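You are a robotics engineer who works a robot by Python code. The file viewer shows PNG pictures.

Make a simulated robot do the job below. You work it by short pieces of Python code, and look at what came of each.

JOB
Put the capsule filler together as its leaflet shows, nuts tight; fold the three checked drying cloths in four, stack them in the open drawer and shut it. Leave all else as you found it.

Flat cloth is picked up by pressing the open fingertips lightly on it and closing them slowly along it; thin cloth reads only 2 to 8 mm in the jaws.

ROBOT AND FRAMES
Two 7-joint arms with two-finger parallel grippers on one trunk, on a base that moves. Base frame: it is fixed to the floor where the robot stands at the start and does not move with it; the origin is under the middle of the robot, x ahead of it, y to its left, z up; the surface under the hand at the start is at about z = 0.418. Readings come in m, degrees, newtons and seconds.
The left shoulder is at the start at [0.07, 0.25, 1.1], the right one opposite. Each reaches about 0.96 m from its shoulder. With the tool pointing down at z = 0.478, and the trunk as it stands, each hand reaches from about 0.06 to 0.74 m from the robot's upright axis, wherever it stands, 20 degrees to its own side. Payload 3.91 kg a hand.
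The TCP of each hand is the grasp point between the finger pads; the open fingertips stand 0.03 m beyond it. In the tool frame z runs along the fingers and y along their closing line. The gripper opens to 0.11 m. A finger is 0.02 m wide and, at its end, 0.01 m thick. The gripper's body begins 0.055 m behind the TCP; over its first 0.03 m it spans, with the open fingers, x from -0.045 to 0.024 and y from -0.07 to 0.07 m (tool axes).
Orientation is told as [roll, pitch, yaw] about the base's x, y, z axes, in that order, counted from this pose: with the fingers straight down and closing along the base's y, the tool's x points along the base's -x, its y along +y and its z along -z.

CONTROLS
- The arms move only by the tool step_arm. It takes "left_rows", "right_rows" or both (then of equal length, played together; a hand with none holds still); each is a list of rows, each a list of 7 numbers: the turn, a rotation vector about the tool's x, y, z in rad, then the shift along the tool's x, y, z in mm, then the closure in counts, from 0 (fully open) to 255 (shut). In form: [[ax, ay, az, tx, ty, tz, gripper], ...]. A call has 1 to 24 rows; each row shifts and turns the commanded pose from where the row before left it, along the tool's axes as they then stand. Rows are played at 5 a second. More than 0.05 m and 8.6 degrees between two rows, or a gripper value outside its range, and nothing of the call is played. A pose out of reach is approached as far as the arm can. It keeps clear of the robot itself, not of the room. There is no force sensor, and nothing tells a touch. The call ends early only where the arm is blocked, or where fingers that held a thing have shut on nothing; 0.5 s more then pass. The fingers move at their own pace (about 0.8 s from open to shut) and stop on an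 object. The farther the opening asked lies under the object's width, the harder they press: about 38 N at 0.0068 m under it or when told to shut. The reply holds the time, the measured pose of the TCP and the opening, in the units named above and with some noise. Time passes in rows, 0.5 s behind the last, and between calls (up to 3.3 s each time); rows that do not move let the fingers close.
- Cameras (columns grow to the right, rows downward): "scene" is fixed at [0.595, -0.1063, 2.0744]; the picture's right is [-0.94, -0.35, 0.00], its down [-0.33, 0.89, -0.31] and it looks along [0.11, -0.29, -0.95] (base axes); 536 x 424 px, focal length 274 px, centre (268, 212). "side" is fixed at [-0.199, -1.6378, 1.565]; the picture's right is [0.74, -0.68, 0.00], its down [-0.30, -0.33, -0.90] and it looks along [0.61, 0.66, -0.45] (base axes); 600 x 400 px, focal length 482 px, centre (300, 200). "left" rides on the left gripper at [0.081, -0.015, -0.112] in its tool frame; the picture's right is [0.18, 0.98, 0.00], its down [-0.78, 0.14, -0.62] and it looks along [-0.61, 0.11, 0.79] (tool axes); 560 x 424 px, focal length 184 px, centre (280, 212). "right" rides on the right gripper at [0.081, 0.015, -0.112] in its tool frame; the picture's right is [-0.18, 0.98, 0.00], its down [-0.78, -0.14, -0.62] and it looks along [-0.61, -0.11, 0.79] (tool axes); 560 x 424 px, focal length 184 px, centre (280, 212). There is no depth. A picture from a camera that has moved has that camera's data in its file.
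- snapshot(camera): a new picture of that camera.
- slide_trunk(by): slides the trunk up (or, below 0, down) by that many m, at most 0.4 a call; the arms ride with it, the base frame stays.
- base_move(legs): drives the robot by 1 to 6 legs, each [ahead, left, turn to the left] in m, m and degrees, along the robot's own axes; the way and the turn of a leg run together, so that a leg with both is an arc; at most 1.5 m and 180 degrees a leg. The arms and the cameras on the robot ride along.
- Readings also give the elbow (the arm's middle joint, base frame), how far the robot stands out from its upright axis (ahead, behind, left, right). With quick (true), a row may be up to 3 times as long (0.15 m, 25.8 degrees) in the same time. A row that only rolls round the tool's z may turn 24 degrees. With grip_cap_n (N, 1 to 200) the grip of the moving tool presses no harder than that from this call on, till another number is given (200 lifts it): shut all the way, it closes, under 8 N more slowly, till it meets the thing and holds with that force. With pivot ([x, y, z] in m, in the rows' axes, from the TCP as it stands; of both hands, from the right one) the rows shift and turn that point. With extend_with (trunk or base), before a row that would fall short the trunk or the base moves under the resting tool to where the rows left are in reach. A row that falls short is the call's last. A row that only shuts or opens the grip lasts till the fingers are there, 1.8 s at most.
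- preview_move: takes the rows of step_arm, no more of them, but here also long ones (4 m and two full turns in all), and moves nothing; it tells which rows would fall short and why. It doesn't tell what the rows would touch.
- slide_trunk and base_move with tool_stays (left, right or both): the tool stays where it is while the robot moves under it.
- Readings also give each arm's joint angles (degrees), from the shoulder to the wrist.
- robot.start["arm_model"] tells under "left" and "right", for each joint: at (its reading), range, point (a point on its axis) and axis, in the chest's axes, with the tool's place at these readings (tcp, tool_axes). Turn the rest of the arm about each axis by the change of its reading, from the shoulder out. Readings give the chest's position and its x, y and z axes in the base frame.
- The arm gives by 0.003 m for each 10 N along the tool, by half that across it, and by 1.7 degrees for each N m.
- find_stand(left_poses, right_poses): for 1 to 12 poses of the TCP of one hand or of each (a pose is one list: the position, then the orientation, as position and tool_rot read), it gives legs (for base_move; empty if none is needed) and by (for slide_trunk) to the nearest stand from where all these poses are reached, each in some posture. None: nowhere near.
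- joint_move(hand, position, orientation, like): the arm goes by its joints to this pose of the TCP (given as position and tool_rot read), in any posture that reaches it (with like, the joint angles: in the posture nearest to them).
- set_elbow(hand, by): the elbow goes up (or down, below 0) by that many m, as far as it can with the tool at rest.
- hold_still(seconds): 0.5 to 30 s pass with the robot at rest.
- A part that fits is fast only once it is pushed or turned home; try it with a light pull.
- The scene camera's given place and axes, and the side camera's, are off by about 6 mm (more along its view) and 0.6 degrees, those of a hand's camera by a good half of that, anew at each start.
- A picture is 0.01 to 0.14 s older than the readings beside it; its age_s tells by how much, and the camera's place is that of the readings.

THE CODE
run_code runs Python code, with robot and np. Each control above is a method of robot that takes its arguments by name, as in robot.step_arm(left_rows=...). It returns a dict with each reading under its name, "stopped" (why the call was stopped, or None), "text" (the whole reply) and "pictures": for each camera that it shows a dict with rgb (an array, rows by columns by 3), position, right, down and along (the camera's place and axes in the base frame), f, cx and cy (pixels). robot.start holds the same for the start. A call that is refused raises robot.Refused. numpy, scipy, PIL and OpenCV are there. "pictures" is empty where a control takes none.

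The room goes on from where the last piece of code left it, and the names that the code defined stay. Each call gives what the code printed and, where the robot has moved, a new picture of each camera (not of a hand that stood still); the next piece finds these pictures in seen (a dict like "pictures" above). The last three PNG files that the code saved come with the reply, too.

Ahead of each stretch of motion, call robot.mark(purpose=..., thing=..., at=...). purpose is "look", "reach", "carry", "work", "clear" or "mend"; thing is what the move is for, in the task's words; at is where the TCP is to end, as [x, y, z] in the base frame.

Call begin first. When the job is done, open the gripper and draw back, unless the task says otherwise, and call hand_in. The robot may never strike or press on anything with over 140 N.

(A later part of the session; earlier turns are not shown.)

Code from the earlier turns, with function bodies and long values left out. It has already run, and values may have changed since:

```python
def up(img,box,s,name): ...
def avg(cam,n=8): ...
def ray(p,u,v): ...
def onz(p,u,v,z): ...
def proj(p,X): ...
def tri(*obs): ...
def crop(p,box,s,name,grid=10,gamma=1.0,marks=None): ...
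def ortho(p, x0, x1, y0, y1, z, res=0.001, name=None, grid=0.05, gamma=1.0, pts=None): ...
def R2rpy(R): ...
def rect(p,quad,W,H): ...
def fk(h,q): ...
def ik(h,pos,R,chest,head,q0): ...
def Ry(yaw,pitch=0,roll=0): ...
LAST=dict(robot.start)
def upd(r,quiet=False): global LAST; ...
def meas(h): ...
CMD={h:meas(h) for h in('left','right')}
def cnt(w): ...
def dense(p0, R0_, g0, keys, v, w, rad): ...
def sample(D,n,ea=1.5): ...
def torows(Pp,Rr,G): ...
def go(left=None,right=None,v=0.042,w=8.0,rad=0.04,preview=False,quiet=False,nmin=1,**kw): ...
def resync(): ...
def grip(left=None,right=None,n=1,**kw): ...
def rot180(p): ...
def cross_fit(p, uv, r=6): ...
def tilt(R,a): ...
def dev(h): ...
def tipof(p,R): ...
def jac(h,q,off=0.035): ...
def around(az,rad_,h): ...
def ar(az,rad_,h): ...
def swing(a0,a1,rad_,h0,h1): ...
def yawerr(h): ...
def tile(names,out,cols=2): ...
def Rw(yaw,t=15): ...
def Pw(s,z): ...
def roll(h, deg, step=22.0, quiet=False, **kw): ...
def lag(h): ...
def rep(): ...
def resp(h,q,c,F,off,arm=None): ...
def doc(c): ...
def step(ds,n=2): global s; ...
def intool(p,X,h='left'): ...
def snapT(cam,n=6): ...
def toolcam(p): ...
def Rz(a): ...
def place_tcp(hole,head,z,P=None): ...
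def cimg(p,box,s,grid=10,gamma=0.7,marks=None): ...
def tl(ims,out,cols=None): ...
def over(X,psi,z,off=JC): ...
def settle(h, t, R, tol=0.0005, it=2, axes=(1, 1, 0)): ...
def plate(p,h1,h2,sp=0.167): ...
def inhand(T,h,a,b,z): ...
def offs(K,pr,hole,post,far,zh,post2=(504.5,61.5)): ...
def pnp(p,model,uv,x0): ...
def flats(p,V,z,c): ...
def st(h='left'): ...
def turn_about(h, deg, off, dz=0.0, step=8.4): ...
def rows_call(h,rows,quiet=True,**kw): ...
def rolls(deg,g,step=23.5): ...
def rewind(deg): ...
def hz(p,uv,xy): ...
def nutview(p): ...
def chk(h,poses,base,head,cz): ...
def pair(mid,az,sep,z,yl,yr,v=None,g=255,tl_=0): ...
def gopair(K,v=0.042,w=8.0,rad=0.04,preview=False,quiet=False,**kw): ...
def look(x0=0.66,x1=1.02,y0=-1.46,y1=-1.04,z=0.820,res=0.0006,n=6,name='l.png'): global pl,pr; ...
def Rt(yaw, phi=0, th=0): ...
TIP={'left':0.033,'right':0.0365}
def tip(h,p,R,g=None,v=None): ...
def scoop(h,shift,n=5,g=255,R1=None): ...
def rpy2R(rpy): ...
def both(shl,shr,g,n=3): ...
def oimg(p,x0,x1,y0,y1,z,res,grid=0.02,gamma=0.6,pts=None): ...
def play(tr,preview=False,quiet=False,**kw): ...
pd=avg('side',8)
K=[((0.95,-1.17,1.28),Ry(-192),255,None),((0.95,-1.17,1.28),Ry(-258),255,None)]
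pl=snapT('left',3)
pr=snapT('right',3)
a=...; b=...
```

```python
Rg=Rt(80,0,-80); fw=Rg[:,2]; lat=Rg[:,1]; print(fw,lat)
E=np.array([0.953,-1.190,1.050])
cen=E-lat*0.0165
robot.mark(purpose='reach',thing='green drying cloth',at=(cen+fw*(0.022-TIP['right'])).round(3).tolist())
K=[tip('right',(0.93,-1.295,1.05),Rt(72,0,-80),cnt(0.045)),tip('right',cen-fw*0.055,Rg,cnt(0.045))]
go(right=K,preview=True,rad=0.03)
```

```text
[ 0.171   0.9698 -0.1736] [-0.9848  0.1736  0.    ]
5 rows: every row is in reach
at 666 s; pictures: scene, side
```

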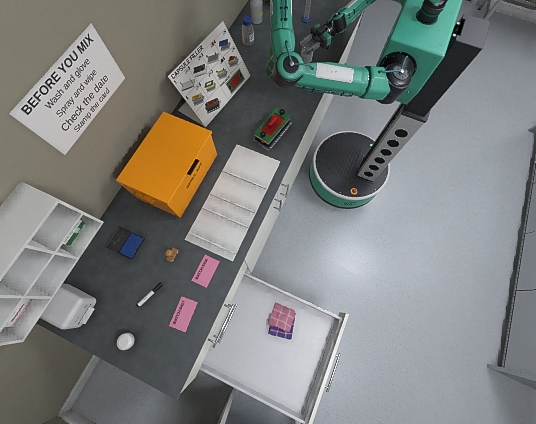

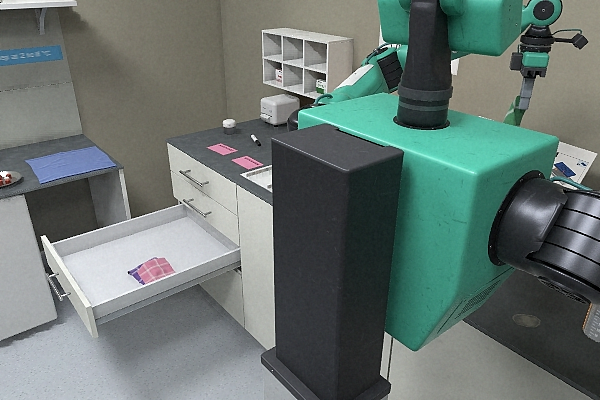

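```python
r=go(right=K,rad=0.03,v=0.03,w=6,quiet=True); st('right'); print(LAST['right_elbow'],LAST['right_joint angles'])
pl=snapT('left',4); pr=snapT('right',4)
tl([cimg(pl,(240,60,350,190),7,grid=5),cimg(pr,(230,90,340,220),7,grid=5,gamma=0.5)],'a.png')
```

```text
t 669.0 pos [0.9545, -1.2807, 1.0664] rot [0.1, -80.1, 79.9] dev [0.9 0.9 0.5] lag [-0.   -0.1   0.02] w 0.0441 j7 66.1
[0.7101, -1.7481, 1.221] [85.5, 36.2, -106.3, 95.7, 12.2, 23.7, 66.1]
at 669 s; pictures: scene, right, side, a.png
```

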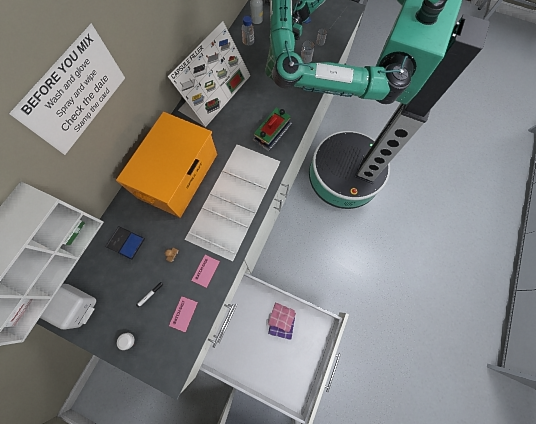

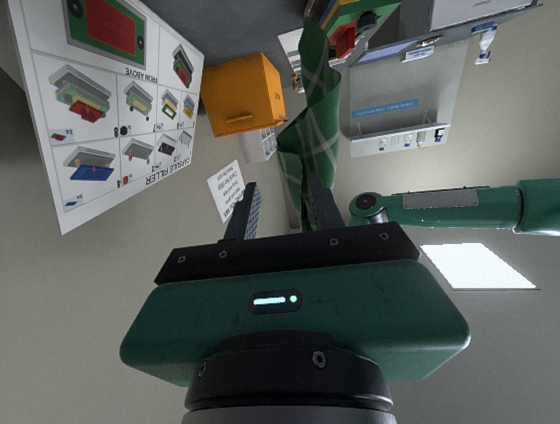

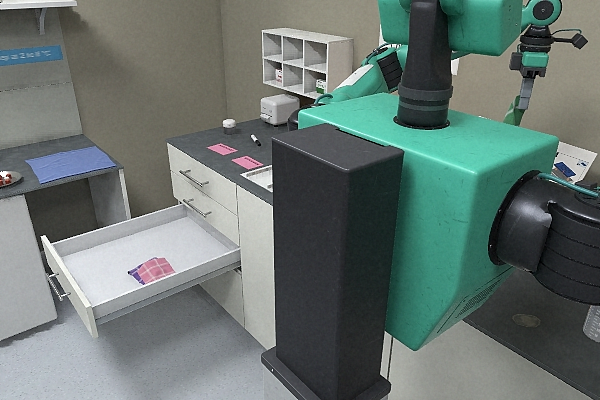

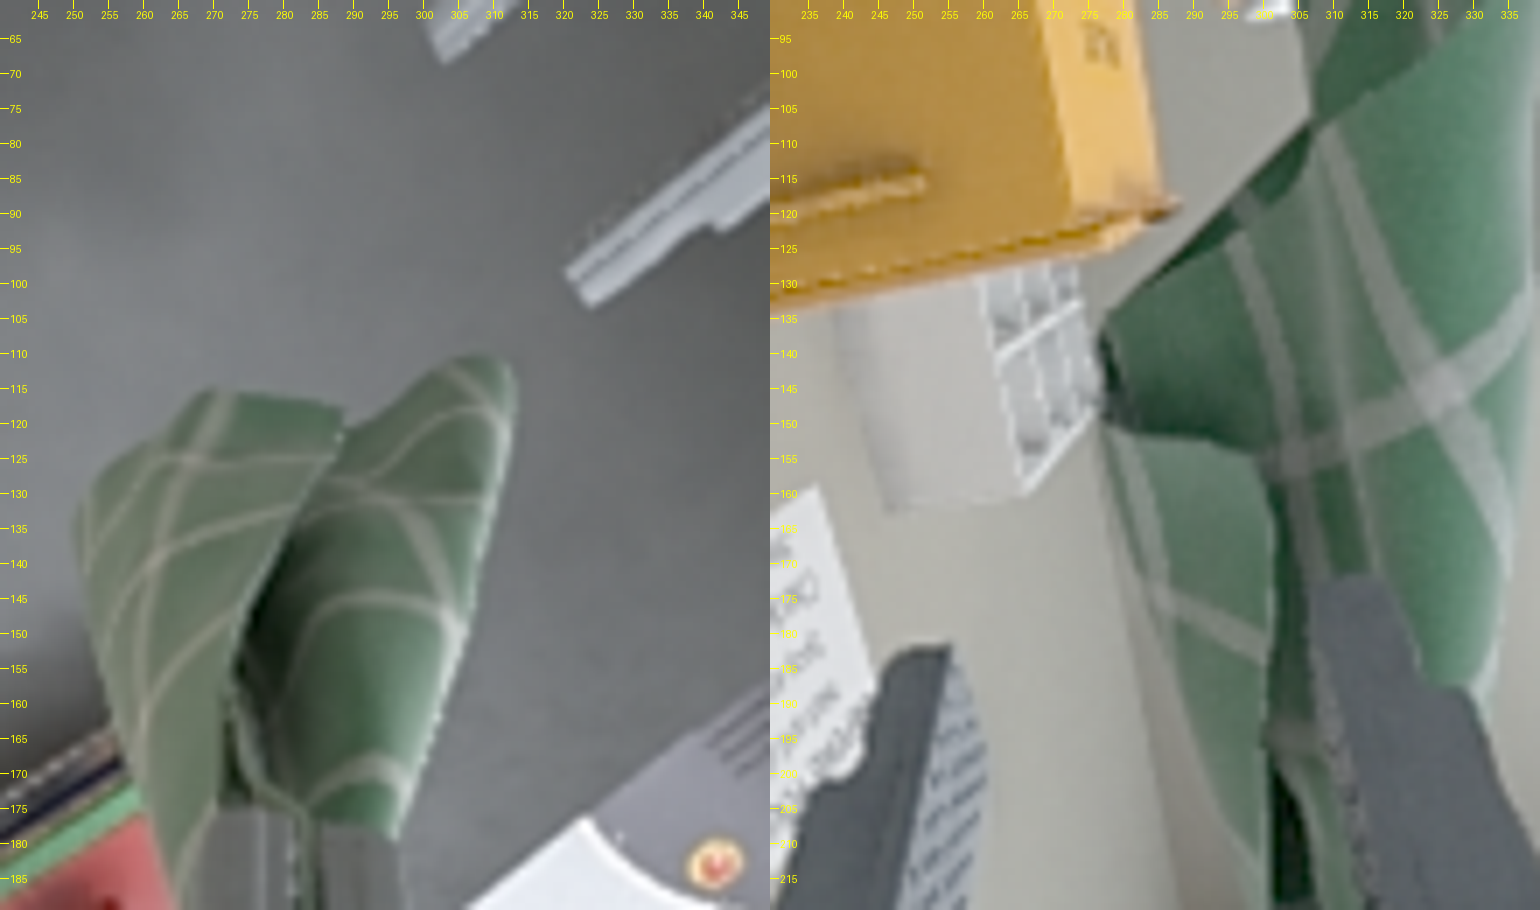

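```python
p0,R0_=meas('right')
for nm,a,b in [('D',(288.5,118),(299,154.5)),('s1',(286,125),(301,183)),('s low',(271,115.5),(279.5,151)),('cross',(266,125),(285,174)),('tip inner',(320.5,98.5),(306.5,172.5))]:
    X,e=tri((pl,*a),(pr,*b)); print(nm,X.round(4),e,'tool',(R0_.T@(X-p0)).round(4))
```

```text
D [ 0.9485 -1.1909  1.0474] [0.0009, 0.0009] tool [0.0037 0.0215 0.0893]
s1 [ 0.9509 -1.1851  1.0832] [0.0006, 0.0006] tool [-0.0326  0.0201  0.0892]
s low [ 0.9736 -1.1736  1.0436] [0.0004, 0.0004] tool [ 0.0038 -0.0002  0.1111]
cross [ 0.974  -1.1631  1.0761] [0.0003, 0.0003] tool [-0.0301  0.0013  0.1158]
tip inner [ 0.9333 -1.2457  1.0529] [0.002, 0.002] tool [0.008  0.0269 0.0326]
at 669 s; pictures: none, as the robot has not moved
```

```python
for nm,a,b in [('Bx1',(295,131),(324,146)),('Bx0',(286,129),(303,156)),('Bx2',(310,119),(337,133)),('Bx3',(308,130.5),(335,167)),('Blow',(303.5,111.5),(309,108))]:
    X,e=tri((pl,*a),(pr,*b)); print(nm,X.round(4),e,'tool',(R0_.T@(X-p0)).round(4))
for y in (0.022,-0.022): print(proj(pr,p0+R0_@np.array([0.008,y,0.034])))
# epipolar lines of the right picture's marks in the left picture
mk=[]
for b in [(324,146),(303,156),(312,153),(309,108),(335,167),(337,133)]:
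    o,d=ray(pr,*b); L=[proj(pl,o+d*t).ravel() for t in np.arange(0.15,0.24,0.01)]; mk+=L; print(b,[(round(t,2),l.round(0).tolist(),(R0_.T@(o+d*t-p0)).round(3).tolist()) for t,l in list(zip(np.arange(0.15,0.24,0.01),L))[::2]])
cimg(pl,(265,95,330,160),14,grid=5,marks=mk).save('a.png')
```

```text
Bx1 [ 0.9227 -1.1827  1.0432] [0.0027, 0.0027] tool [0.0072 0.0483 0.0936]
Bx0 [ 0.9435 -1.1763  1.0532] [0.0016, 0.0016] tool [-0.0043  0.029   0.1017]
Bx2 [ 0.9116 -1.2136  1.0278] [0.0041, 0.0041] tool [0.028  0.0539 0.0644]
Bx3 [ 0.9119 -1.2007  1.0631] [0.002, 0.002] tool [-0.009   0.0558  0.0709]
Blow [ 0.9296 -1.213   1.0047] [0.0009, 0.0009] tool [0.0501 0.0363 0.072 ]
[303.063  172.9757]
[253.9485 181.0626]
(324, 146) [(np.float64(0.15), [326.0, 98.0], [0.031, 0.039, 0.027]), (np.float64(0.17), [318.0, 109.0], [0.024, 0.043, 0.045]), (np.float64(0.19), [310.0, 118.0], [0.017, 0.046, 0.064]), (np.float64(0.21), [302.0, 128.0], [0.011, 0.049, 0.082]), (np.float64(0.23), [294.0, 137.0], [0.004, 0.052, 0.101])]
(303, 156) [(np.float64(0.15), [321.0, 90.0], [0.026, 0.023, 0.027]), (np.float64(0.17), [312.0, 100.0], [0.019, 0.024, 0.045]), (np.float64(0.19), [303.0, 109.0], [0.011, 0.025, 0.064]), (np.float64(0.21), [294.0, 118.0], [0.004, 0.026, 0.082]), (np.float64(0.23), [285.0, 127.0], [-0.004, 0.027, 0.101])]
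(312, 153) [(np.float64(0.15), [324.0, 94.0], [0.027, 0.03, 0.026]), (np.float64(0.17), [315.0, 104.0], [0.02, 0.032, 0.045]), (np.float64(0.19), [306.0, 113.0], [0.013, 0.034, 0.063]), (np.float64(0.21), [297.0, 123.0], [0.005, 0.036, 0.082]), (np.float64(0.23), [289.0, 132.0], [-0.002, 0.038, 0.101])]
(309, 108) [(np.float64(0.15), [319.0, 94.0], [0.057, 0.031, 0.034]), (np.float64(0.17), [311.0, 103.0], [0.053, 0.033, 0.054]), (np.float64(0.19), [302.0, 111.0], [0.05, 0.036, 0.074]), (np.float64(0.21), [294.0, 120.0], [0.047, 0.038, 0.093]), (np.float64(0.23), [287.0, 127.0], [0.043, 0.04, 0.113])]
(335, 167) [(np.float64(0.15), [333.0, 101.0], [0.016, 0.046, 0.019]), (np.float64(0.17), [325.0, 112.0], [0.007, 0.05, 0.036]), (np.float64(0.19), [317.0, 122.0], [-0.001, 0.054, 0.054]), (np.float64(0.21), [309.0, 133.0], [-0.01, 0.058, 0.072]), (np.float64(0.23), [302.0, 143.0], [-0.019, 0.062, 0.089])]
(337, 133) [(np.float64(0.15), [329.0, 102.0], [0.038, 0.049, 0.027]), (np.float64(0.17), [321.0, 113.0], [0.033, 0.054, 0.046]), (np.float64(0.19), [313.0, 123.0], [0.027, 0.058, 0.064]), (np.float64(0.21), [306.0, 132.0], [0.021, 0.063, 0.083]), (np.float64(0.23), [299.0, 141.0], [0.015, 0.067, 0.101])]
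at 669 s; pictures: a.png
```

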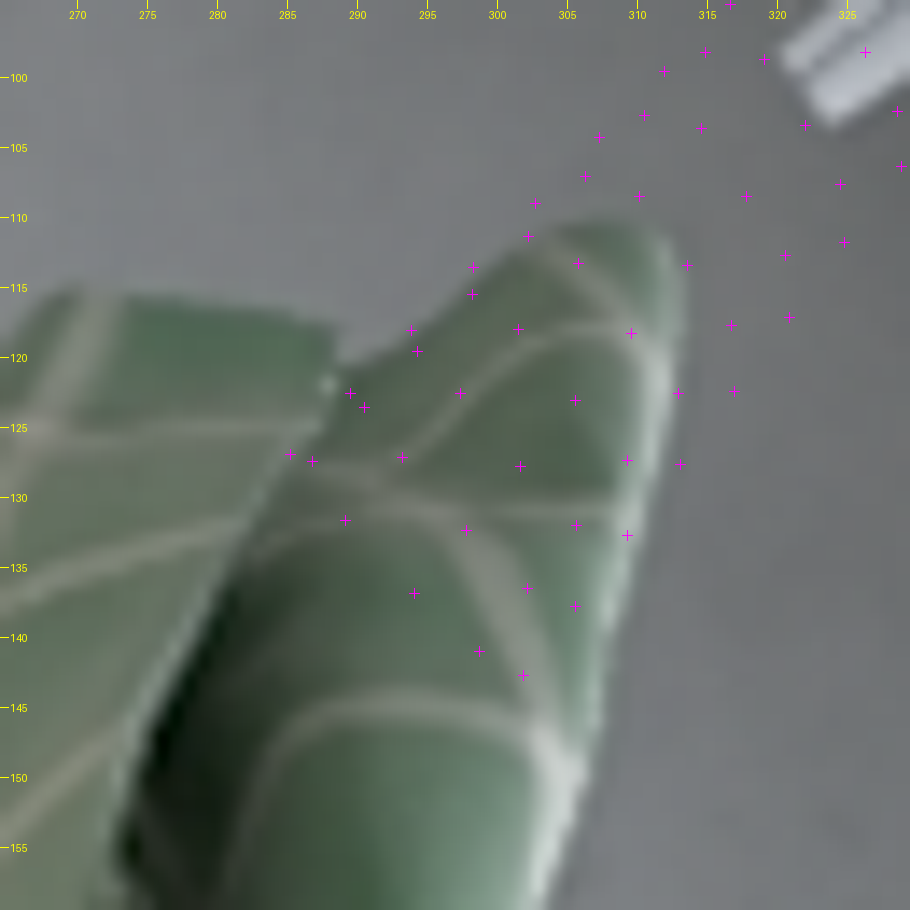

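```python
pc,Rc=CMD['right']
K=[(pc+Rc@np.array([-0.009,0.002,0.035]),Rc,None,None),(pc+Rc@np.array([-0.009,0.002,0.064]),Rc,None,0.015)]
r=go(right=K,v=0.025,quiet=True); st('right')
pl=snapT('left',3); pr=snapT('right',3)
tl([cimg(pl,(240,70,340,170),8,grid=5),cimg(pr,(240,130,340,230),8,grid=5,gamma=0.45)],'a.png')
```

```text
t 670.8 pos [0.9639, -1.2168, 1.064] rot [0.1, -80.1, 79.9] dev [1.1 0.8 0.4] lag [-0.   -0.1   0.02] w 0.0441 j7 66.3
at 671 s; pictures: scene, right, side, a.png
```

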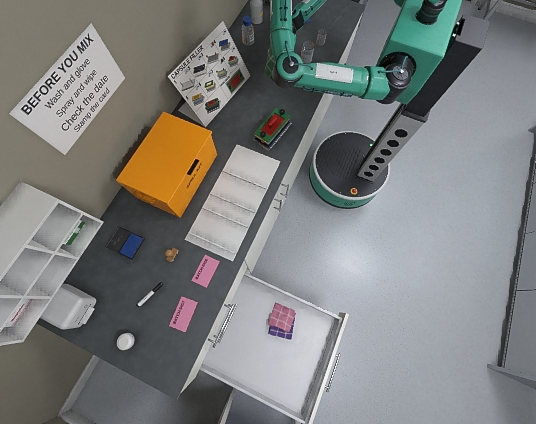

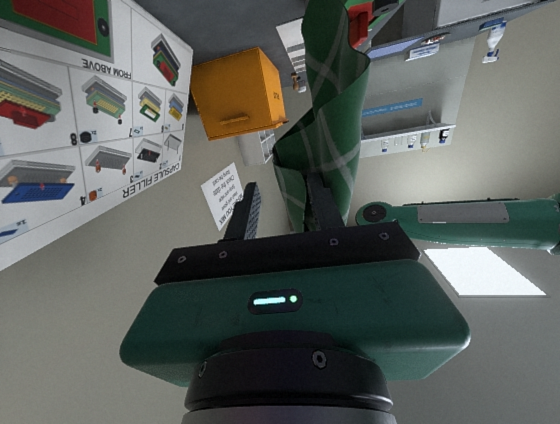

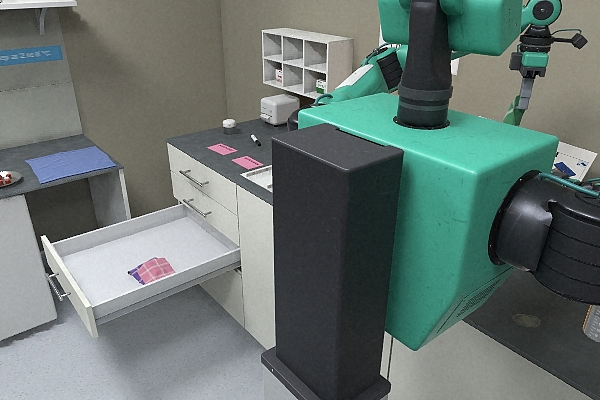

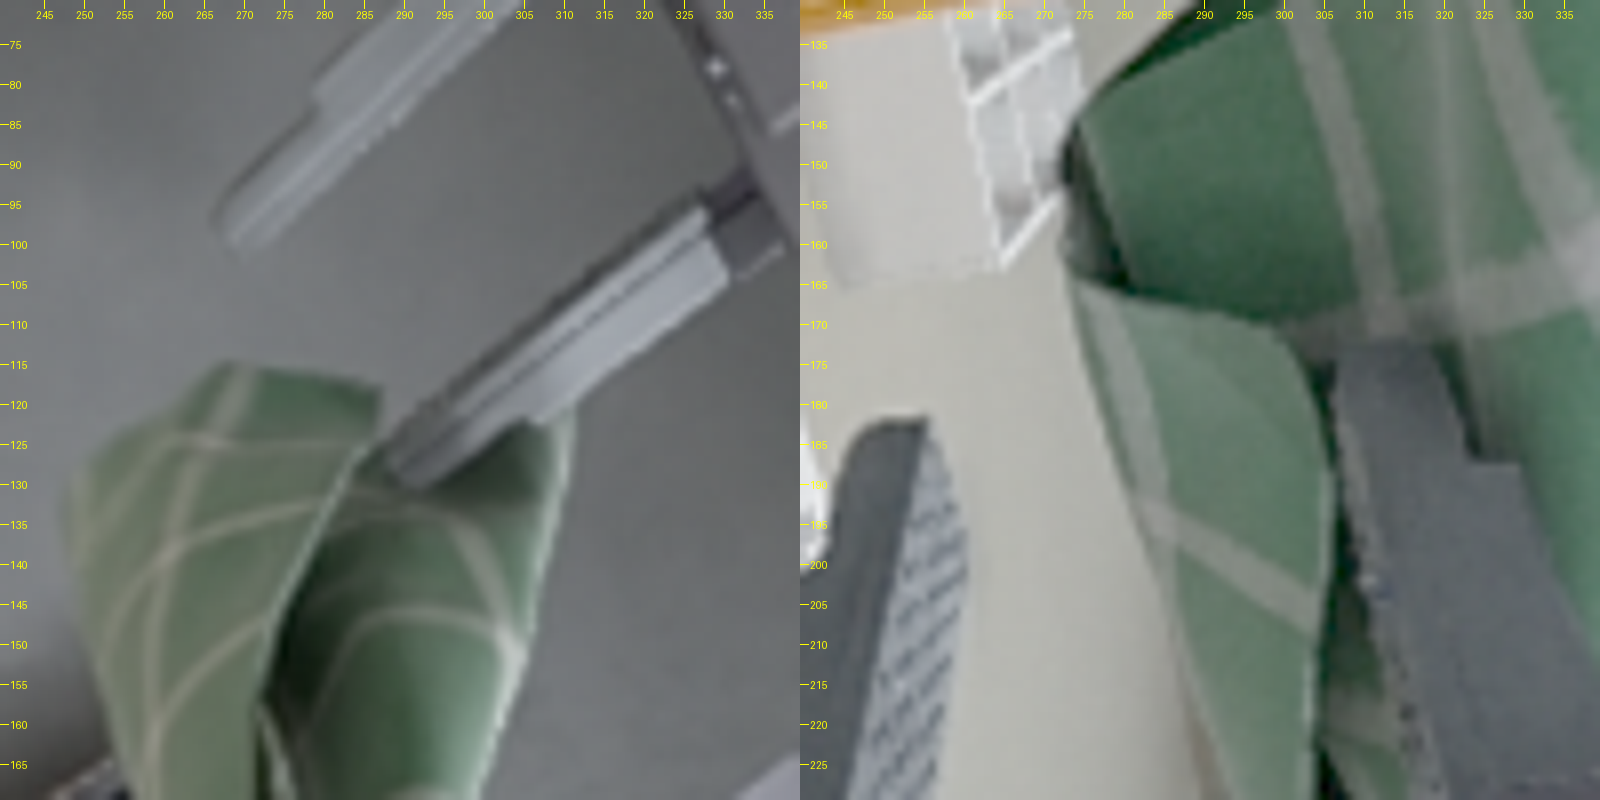

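```python
p0,R0_=meas('right')
for nm,a,b in [('D',(287.2,118),(299,170.5)),('s1',(285.5,125),(303.5,206)),('s low',(270,115),(276.5,165.5)),('cross',(265,124.5),(284,194.5)),('tip top',(287.5,126.5),(310,201)),('Bx0',(286,131),(312,168))]:
    X,e=tri((pl,*a),(pr,*b)); print(nm,X.round(4),e,'tool',(R0_.T@(X-p0)).round(4))
```

```text
D [ 0.9504 -1.1892  1.0454] [0.0002, 0.0002] tool [0.014  0.0181 0.0277]
s1 [ 0.9513 -1.1842  1.0809] [0.0002, 0.0002] tool [-0.0218  0.018   0.0266]
s low [ 0.9742 -1.1726  1.0429] [0.0014, 0.0014] tool [ 0.0129 -0.0025  0.0483]
cross [ 0.9747 -1.1624  1.0768] [0.0013, 0.0013] tool [-0.0221 -0.0011  0.0525]
tip top [ 0.9457 -1.1839  1.0762] [0.0011, 0.0011] tool [-0.017   0.0236  0.0267]
Bx0 [ 0.9398 -1.173   1.0494] [0.001, 0.001] tool [0.0077 0.0313 0.0409]
at 671 s; pictures: none, as the robot has not moved
```

```python
pc,Rc=CMD['right']
r=scoop('right',Rc@np.array([0.001,-0.004,0.014]),n=6,g=255); st('right')
pl=snapT('left',3); pr=snapT('right',3)
tl([cimg(pl,(240,70,340,170),8,grid=5),cimg(pr,(240,130,340,230),8,grid=5,gamma=0.45)],'a.png')
```

```text
t 672.9 pos [0.9703, -1.2048, 1.0609] rot [1.6, -80.1, 78.5] dev [1.1 0.1 0.7] lag [-0.12 -0.1   0.26] w 0.0018 j7 66.6
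at 673 s; pictures: scene, right, side, a.png
```

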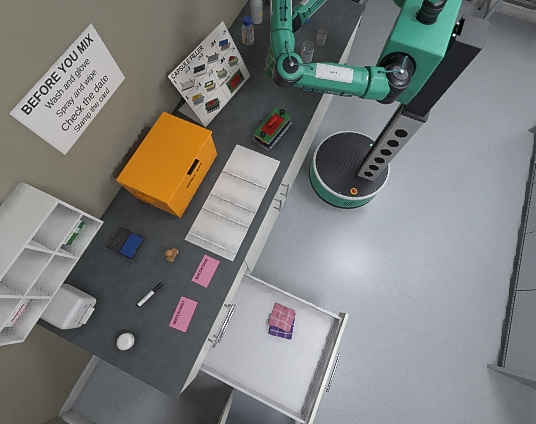

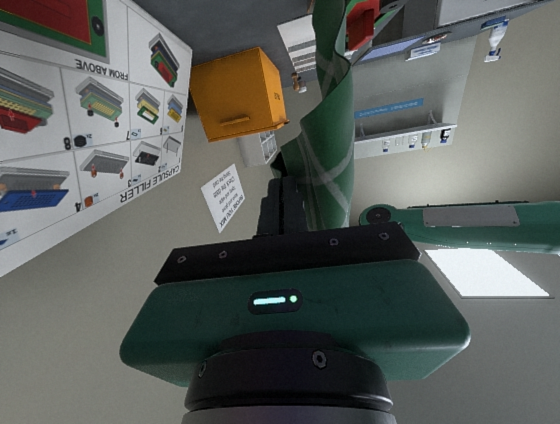

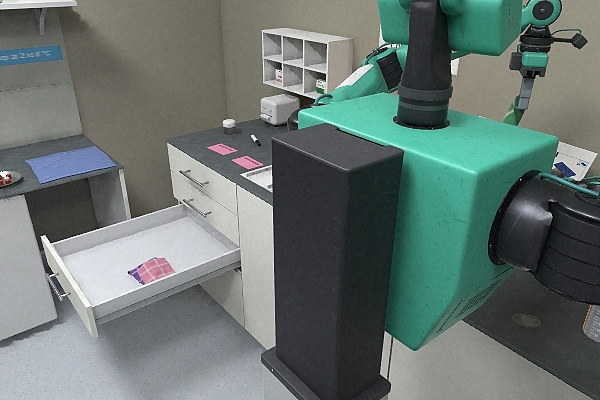

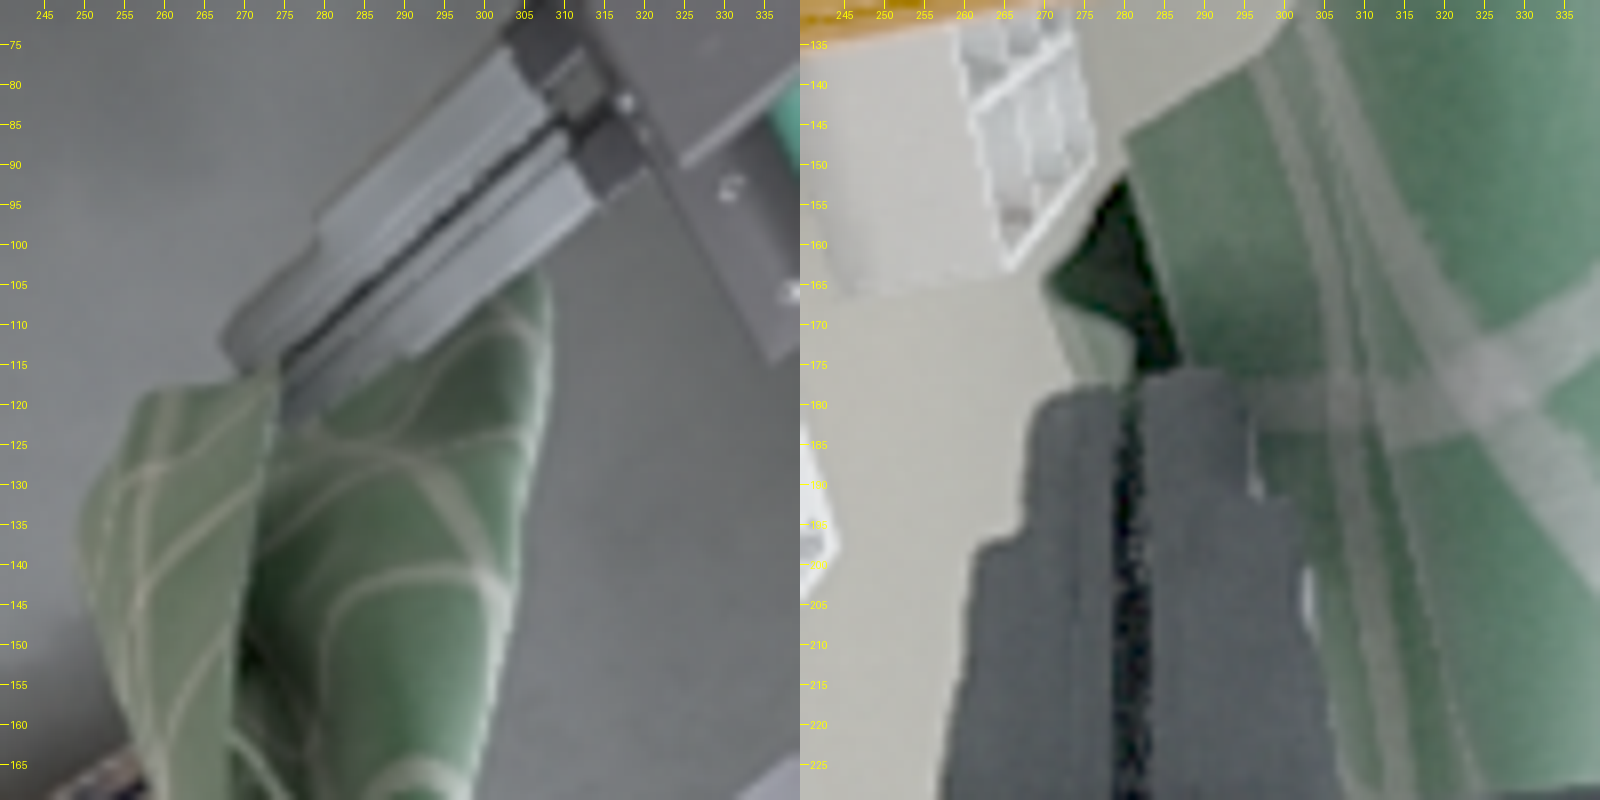

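```python
tl0=CMD['left'][0]+CMD['left'][1][:,2]*TIP['left']; tr0=CMD['right'][0]+CMD['right'][1][:,2]*TIP['right']
print(tl0,tr0,np.linalg.norm(tl0-tr0))
AZ=90
d0=(tr0-tl0)/np.linalg.norm(tr0-tl0); d1=-np.array([np.cos(np.radians(AZ)),np.sin(np.radians(AZ)),0])
m0=(tl0+tr0)/2; m1=np.array([0.76,-1.25,1.10])
K=[]
for t in (0.2,0.4,0.6,0.8,1.0):
    om=np.arccos(d0@d1); d=(np.sin((1-t)*om)*d0+np.sin(t*om)*d1)/np.sin(om)
    m=m0+(m1-m0)*np.array([t*t*0.6+0.4*t,min(1,t*1.3),t*t])
    L=0.192+0.006*t
    K.append((tip('left',m-d*L/2,Ry(123-3*t),255),tip('right',m+d*L/2,Rt(80+5*t,0,-80*(1-t)),255)))
    print(K[-1][0][0].round(3),K[-1][1][0].round(3))
gopair(K,v=0.03,w=6,rad=0.03,preview=True)
```

```text
[ 0.9509 -1.1695  1.2471] [ 0.9754 -1.1695  1.0539] 0.19475943586235378
[ 0.93  -1.161  1.273] [ 0.948 -1.253  1.073]
[ 0.901 -1.154  1.253] [ 0.917 -1.295  1.089]
[ 0.863 -1.153  1.222] [ 0.875 -1.331  1.106]
[ 0.816 -1.156  1.181] [ 0.823 -1.354  1.123]
[ 0.76  -1.151  1.133] [ 0.76  -1.349  1.136]
separation 0.198 0.223
15 rows: every row is in reach
at 673 s; pictures: scene, side
```

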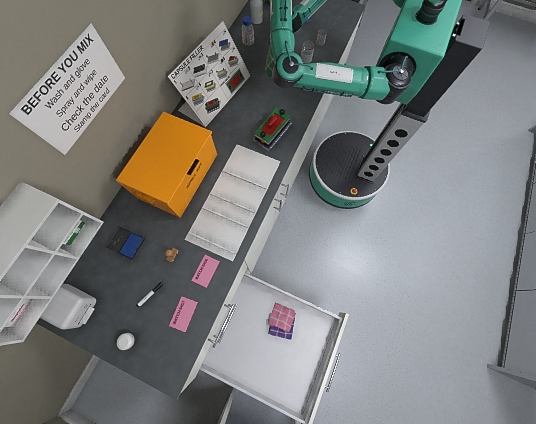

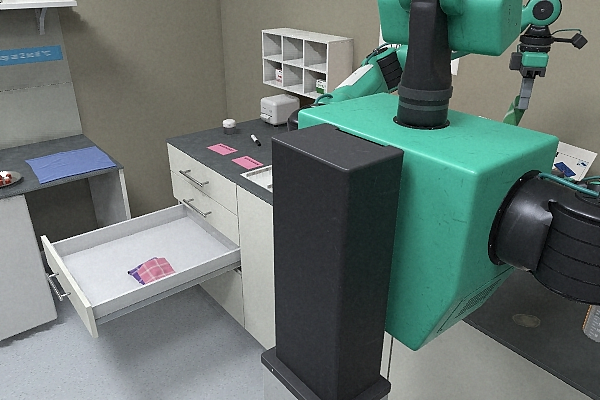

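```python
robot.mark(purpose='work',thing='green drying cloth',at=[0.76,-1.151,1.133])
r=gopair(K,v=0.03,w=6,rad=0.03,quiet=True); st('left'); st('right')
pl=snapT('left',2); pr=snapT('right',2); pd=avg('side',2)
tl([cimg(pl,(180,0,420,240),3.4,grid=20),cimg(pr,(180,60,420,260),3.4,grid=20,gamma=0.6)],'a.png')
```

```text
separation 0.198 0.223
t 676.6 pos [0.7598, -1.1508, 1.1329] rot [0.3, 0.7, 120.2] dev [-0.2  0.2 -0.1] lag [-0.3  0.7 -0.2] w 0.0021 j7 -146.9
t 676.6 pos [0.761, -1.3476, 1.1363] rot [-0.1, 0.1, 84.7] dev [ 1.   1.4 -0.2] lag [0.1 0.1 0.3] w 0.0018 j7 144.4
at 677 s; pictures: scene, right, left, side, a.png
```

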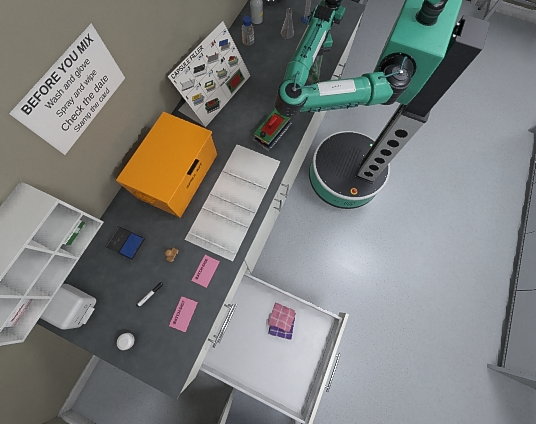

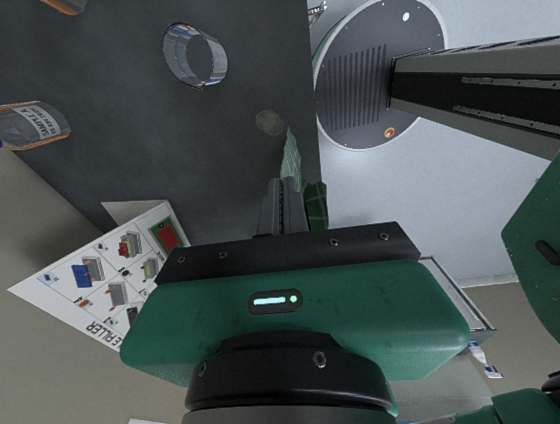

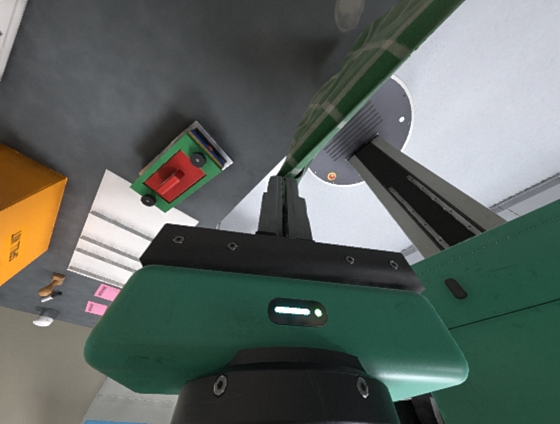

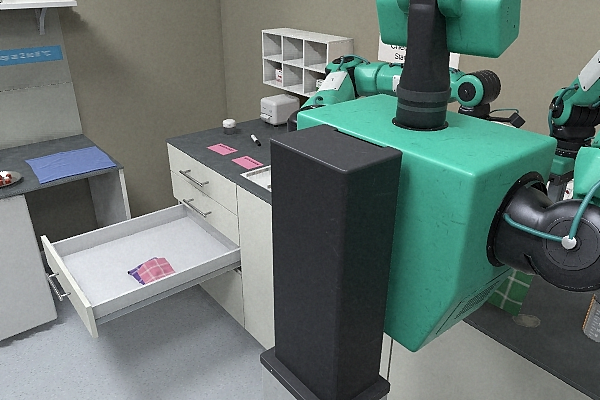

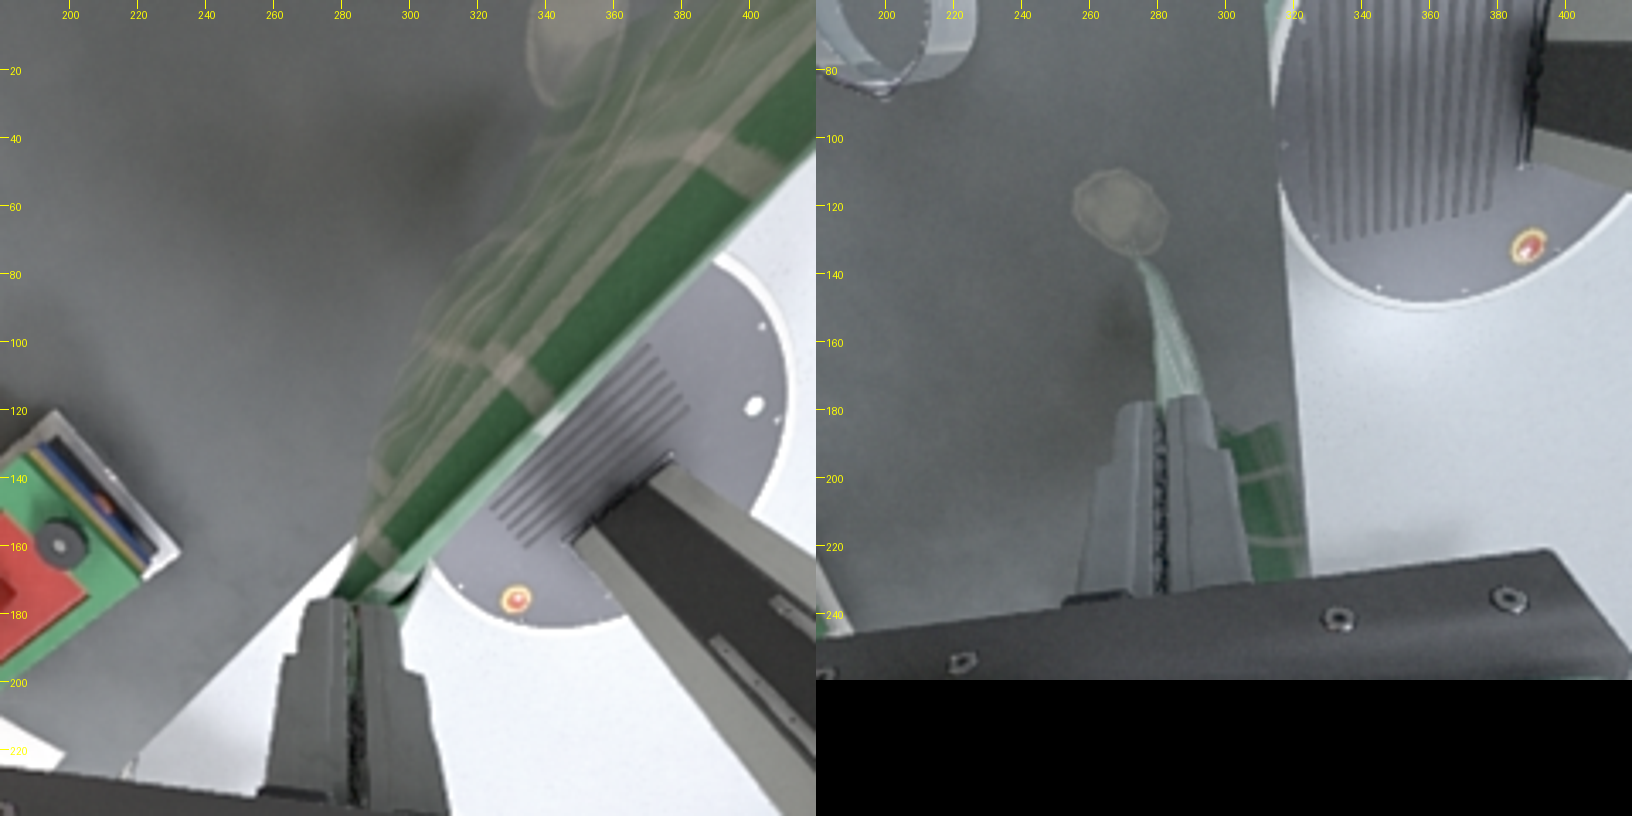

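```python
upd(robot.hold_still(seconds=2))
pl=snapT('left',3); pr=snapT('right',3); pd=avg('side',6); ps=avg('scene',6)
tl([cimg(pl,(230,0,480,240),3.4,grid=20),cimg(pr,(220,100,380,250),5,grid=20,gamma=0.6)],'a.png')
tl([cimg(pd,(460,240,570,340),8),cimg(ps,(285,30,355,110),10)],'b.png')
```

```text
t 681.3 stopped None
  left [0.7597, -1.1505, 1.1333] [0.4, 0.7, 120.3] 0.0021 [96.1, 41.1, -83.0, 129.4, 100.3, -94.8, -146.9]
  right [0.7601, -1.3471, 1.1367] [0.0, 0.1, 84.7] 0.0018 [153.7, 3.3, -145.2, 123.0, -27.8, 39.7, 144.5]
at 681 s; pictures: scene, side, a.png, b.png
```

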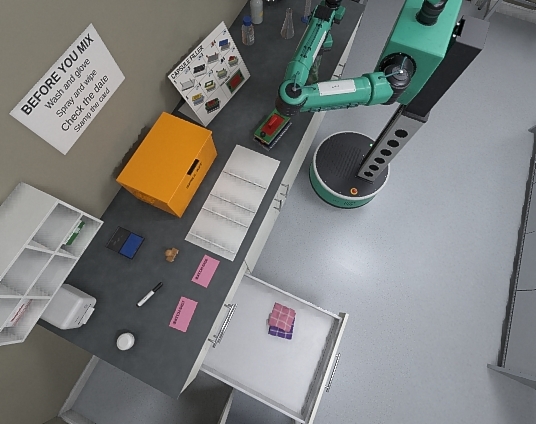

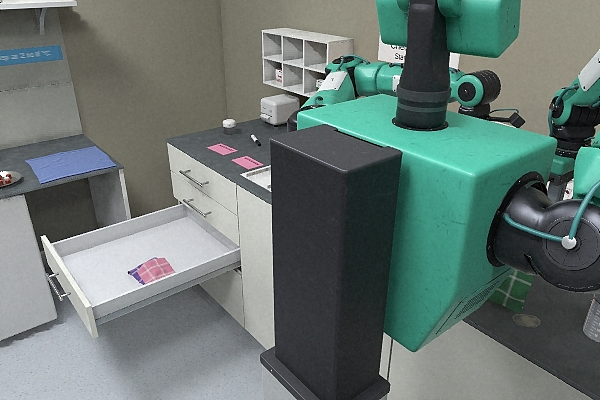

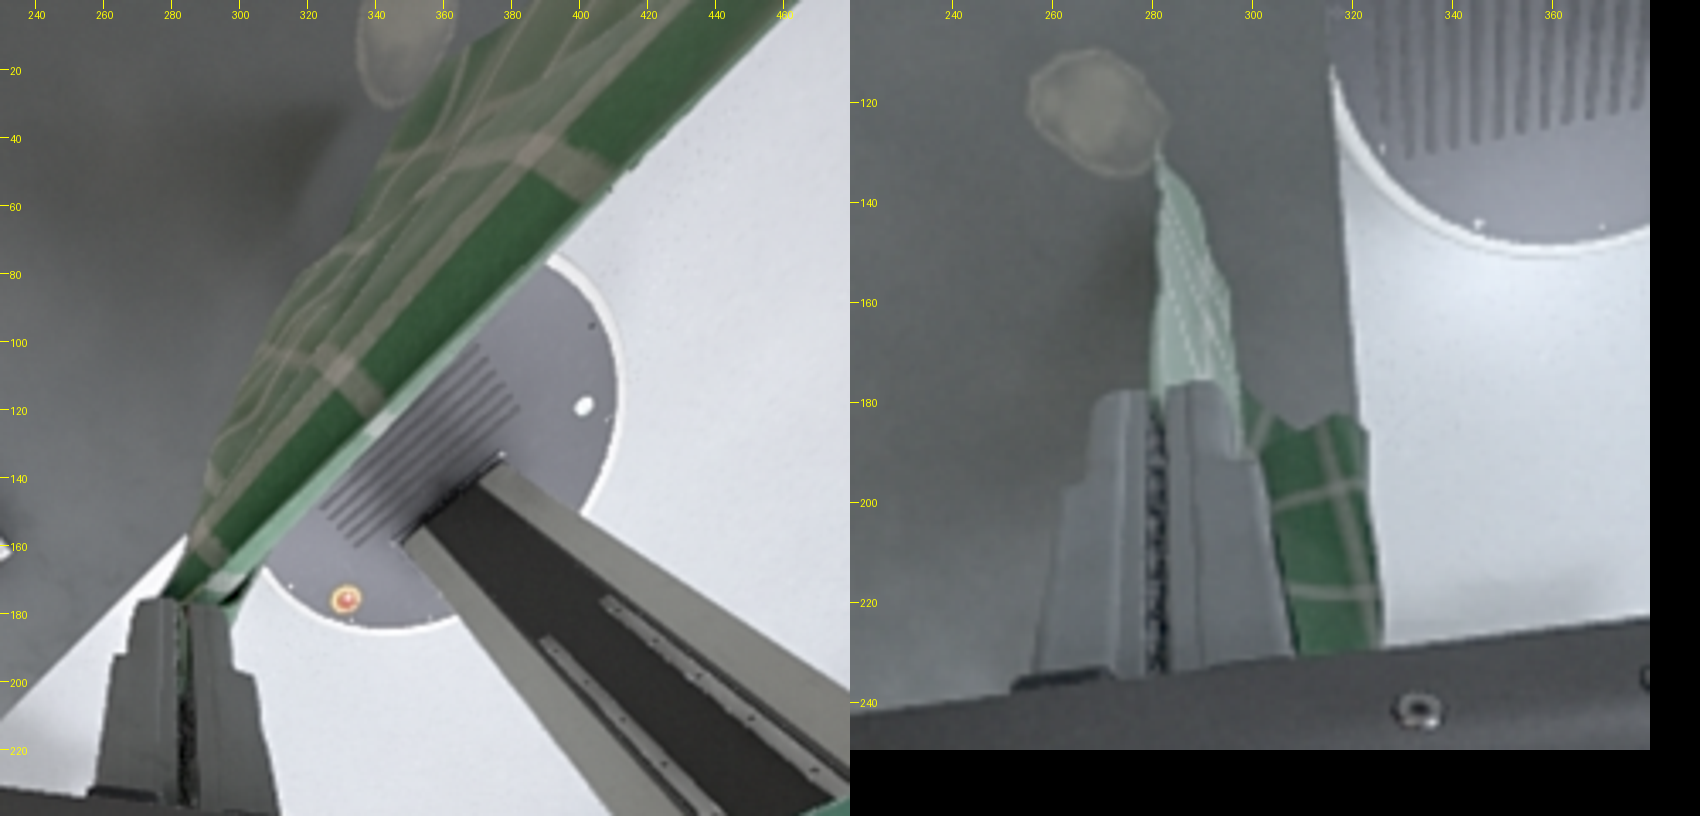

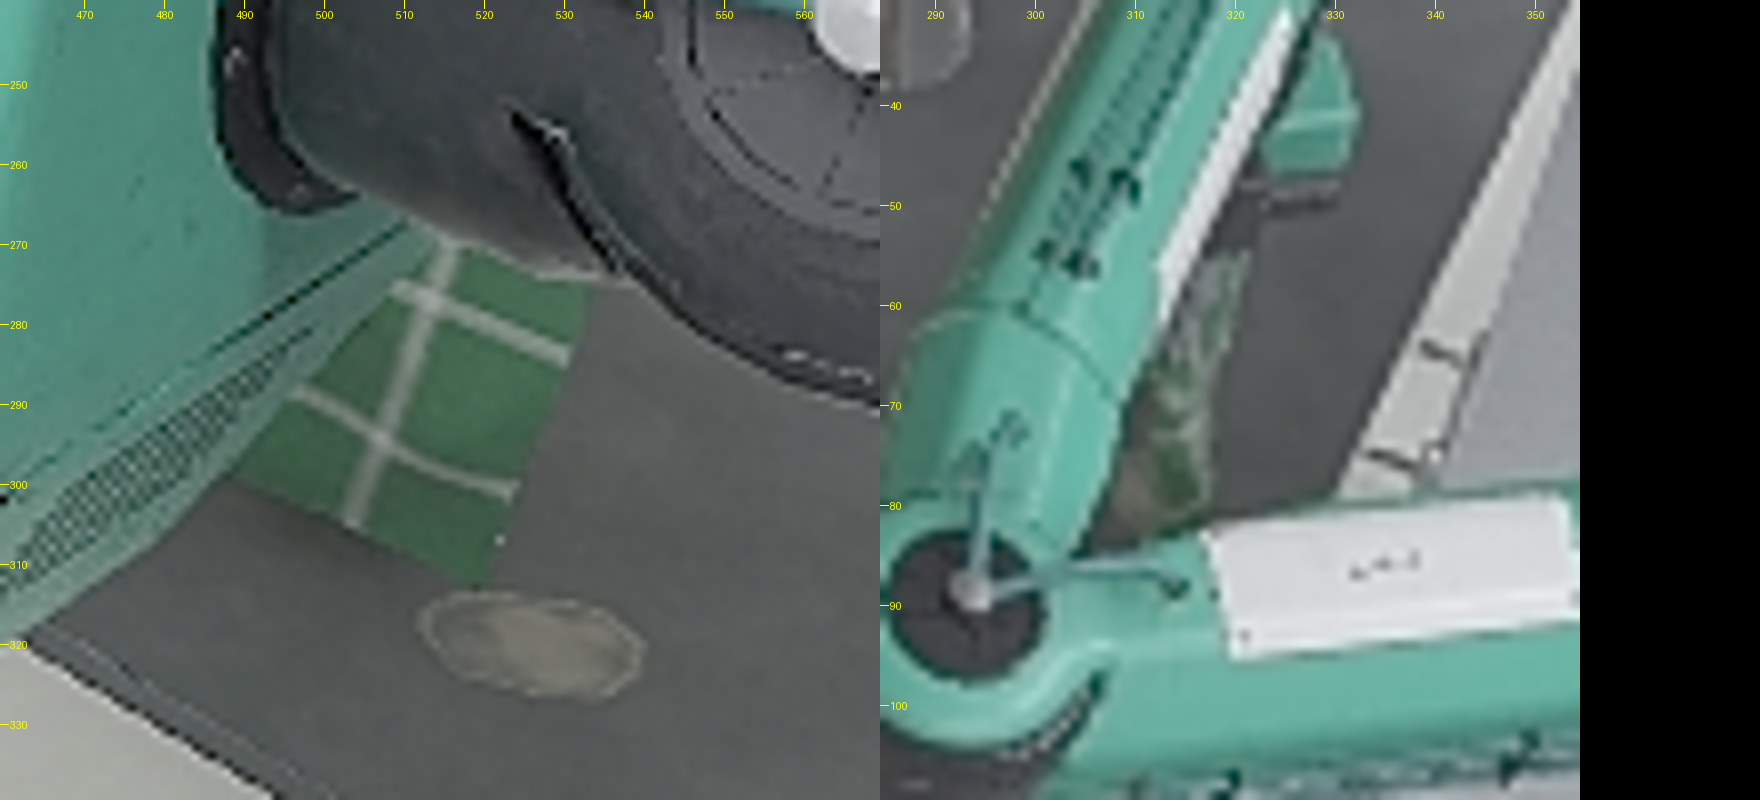

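```python
def pk(mid,z,yl,thl,yr=85,L=0.200,az=90,v=None,phl=0,phr=0):
    u=np.array([np.cos(np.radians(az)),np.sin(np.radians(az)),0]); m=np.array([mid[0],mid[1],z])
    return tip('left',m+u*L/2,Rt(yl,phl,thl),255,v),tip('right',m-u*L/2,Rt(yr,phr,0),255,v)
K0=[pk((0.725,-1.265),1.092,108,38)]
Klay=[pk((0.705,-1.265),1.035,108,38),pk((0.775,-1.268),0.952,112,38),pk((0.965,-1.275),0.877,125,38)]
gopair(K0,preview=True); gopair(K0+Klay,preview=True)
print(K0[0][0][0],Klay[-1][0][0],Klay[-1][0][1][:,2])
```

```text
separation 0.198 0.22
7 rows: left hand would fall short: row 6, 7 (row 6: joint 4 at its end (1 is at the shoulder); short by 0.009 m and 7.0 degrees; the last pose is in reach with the trunk moved by -0.1 m; with extend_with the robot looks for a place from which the rows are in reach)
separation 0.198 0.22
16 rows: left hand would fall short: row 6, 7 (row 6: joint 4 at its end (1 is at the shoulder); short by 0.009 m and 7.0 degrees; another posture of the arm reaches the last pose; with extend_with the robot looks for a place from which the rows are in reach)
[ 0.7187 -1.1457  1.118 ] [ 0.9533 -1.1584  0.903 ] [ 0.3531 -0.5043 -0.788 ]
at 681 s; pictures: scene, side
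```

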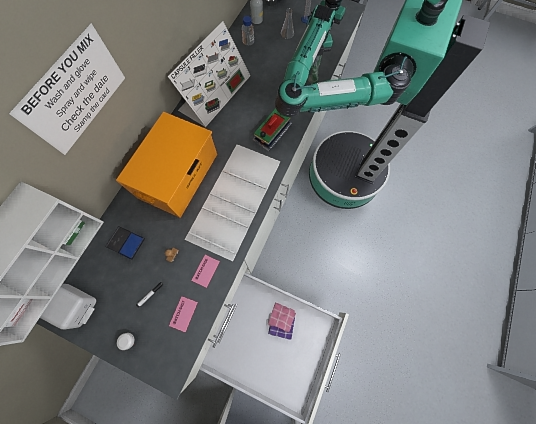

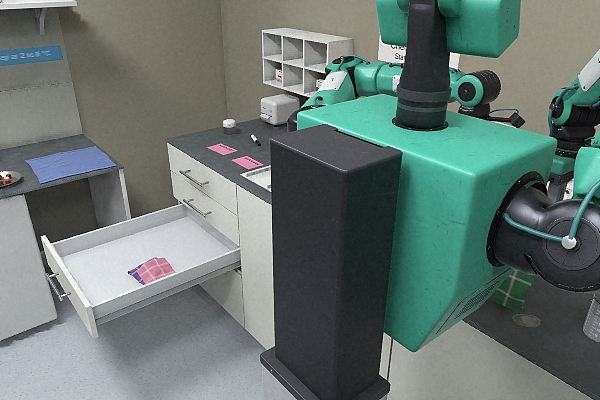

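```python
K0=[pk((0.775,-1.275),1.088,106,36)]
Klay=[pk((0.785,-1.275),1.05,106,36),pk((0.85,-1.277),0.965,110,36),pk((1.01,-1.28),0.880,122,34)]
gopair(K0,preview=True); gopair(K0+Klay,preview=True)
```

```text
separation 0.198 0.219
7 rows: every row is in reach
separation 0.198 0.219
15 rows: every row is in reach
at 681 s; pictures: scene, side
```

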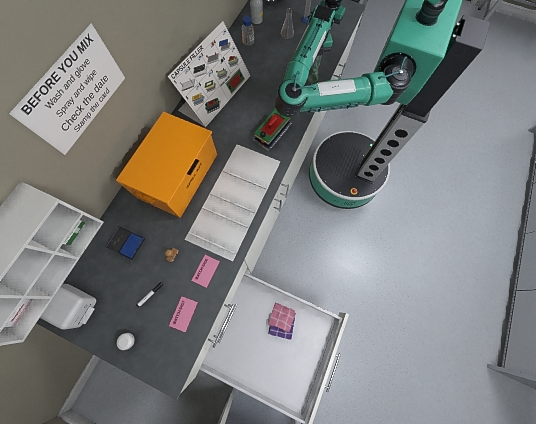

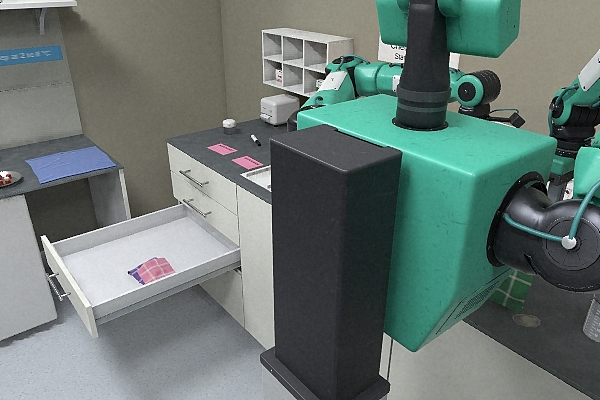

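```python
robot.mark(purpose='work',thing='green drying cloth',at=[1.0,-1.165,0.907])
r=gopair(K0,v=0.03,w=7,quiet=True); st('left'); st('right')
pl=snapT('left',3); pr=snapT('right',3); ps=avg('scene',4)
tl([cimg(pl,(180,0,460,240),3.2,grid=20),cimg(pr,(220,100,380,250),5,grid=20,gamma=0.6)],'a.png')
```

```text
separation 0.198 0.219
t 683.1 pos [0.769, -1.1559, 1.1142] rot [-0.2, 36.4, 105.8] dev [-0.7  0.5 -0.5] lag [0.08 0.4  0.16] w 0.0021 j7 -170.7
t 683.1 pos [0.7751, -1.3729, 1.1256] rot [0.0, 0.2, 84.7] dev [0.1 2.1 1.1] lag [-0.   0.2  0.3] w 0.0018 j7 146.7
at 684 s; pictures: scene, right, left, side, a.png
```

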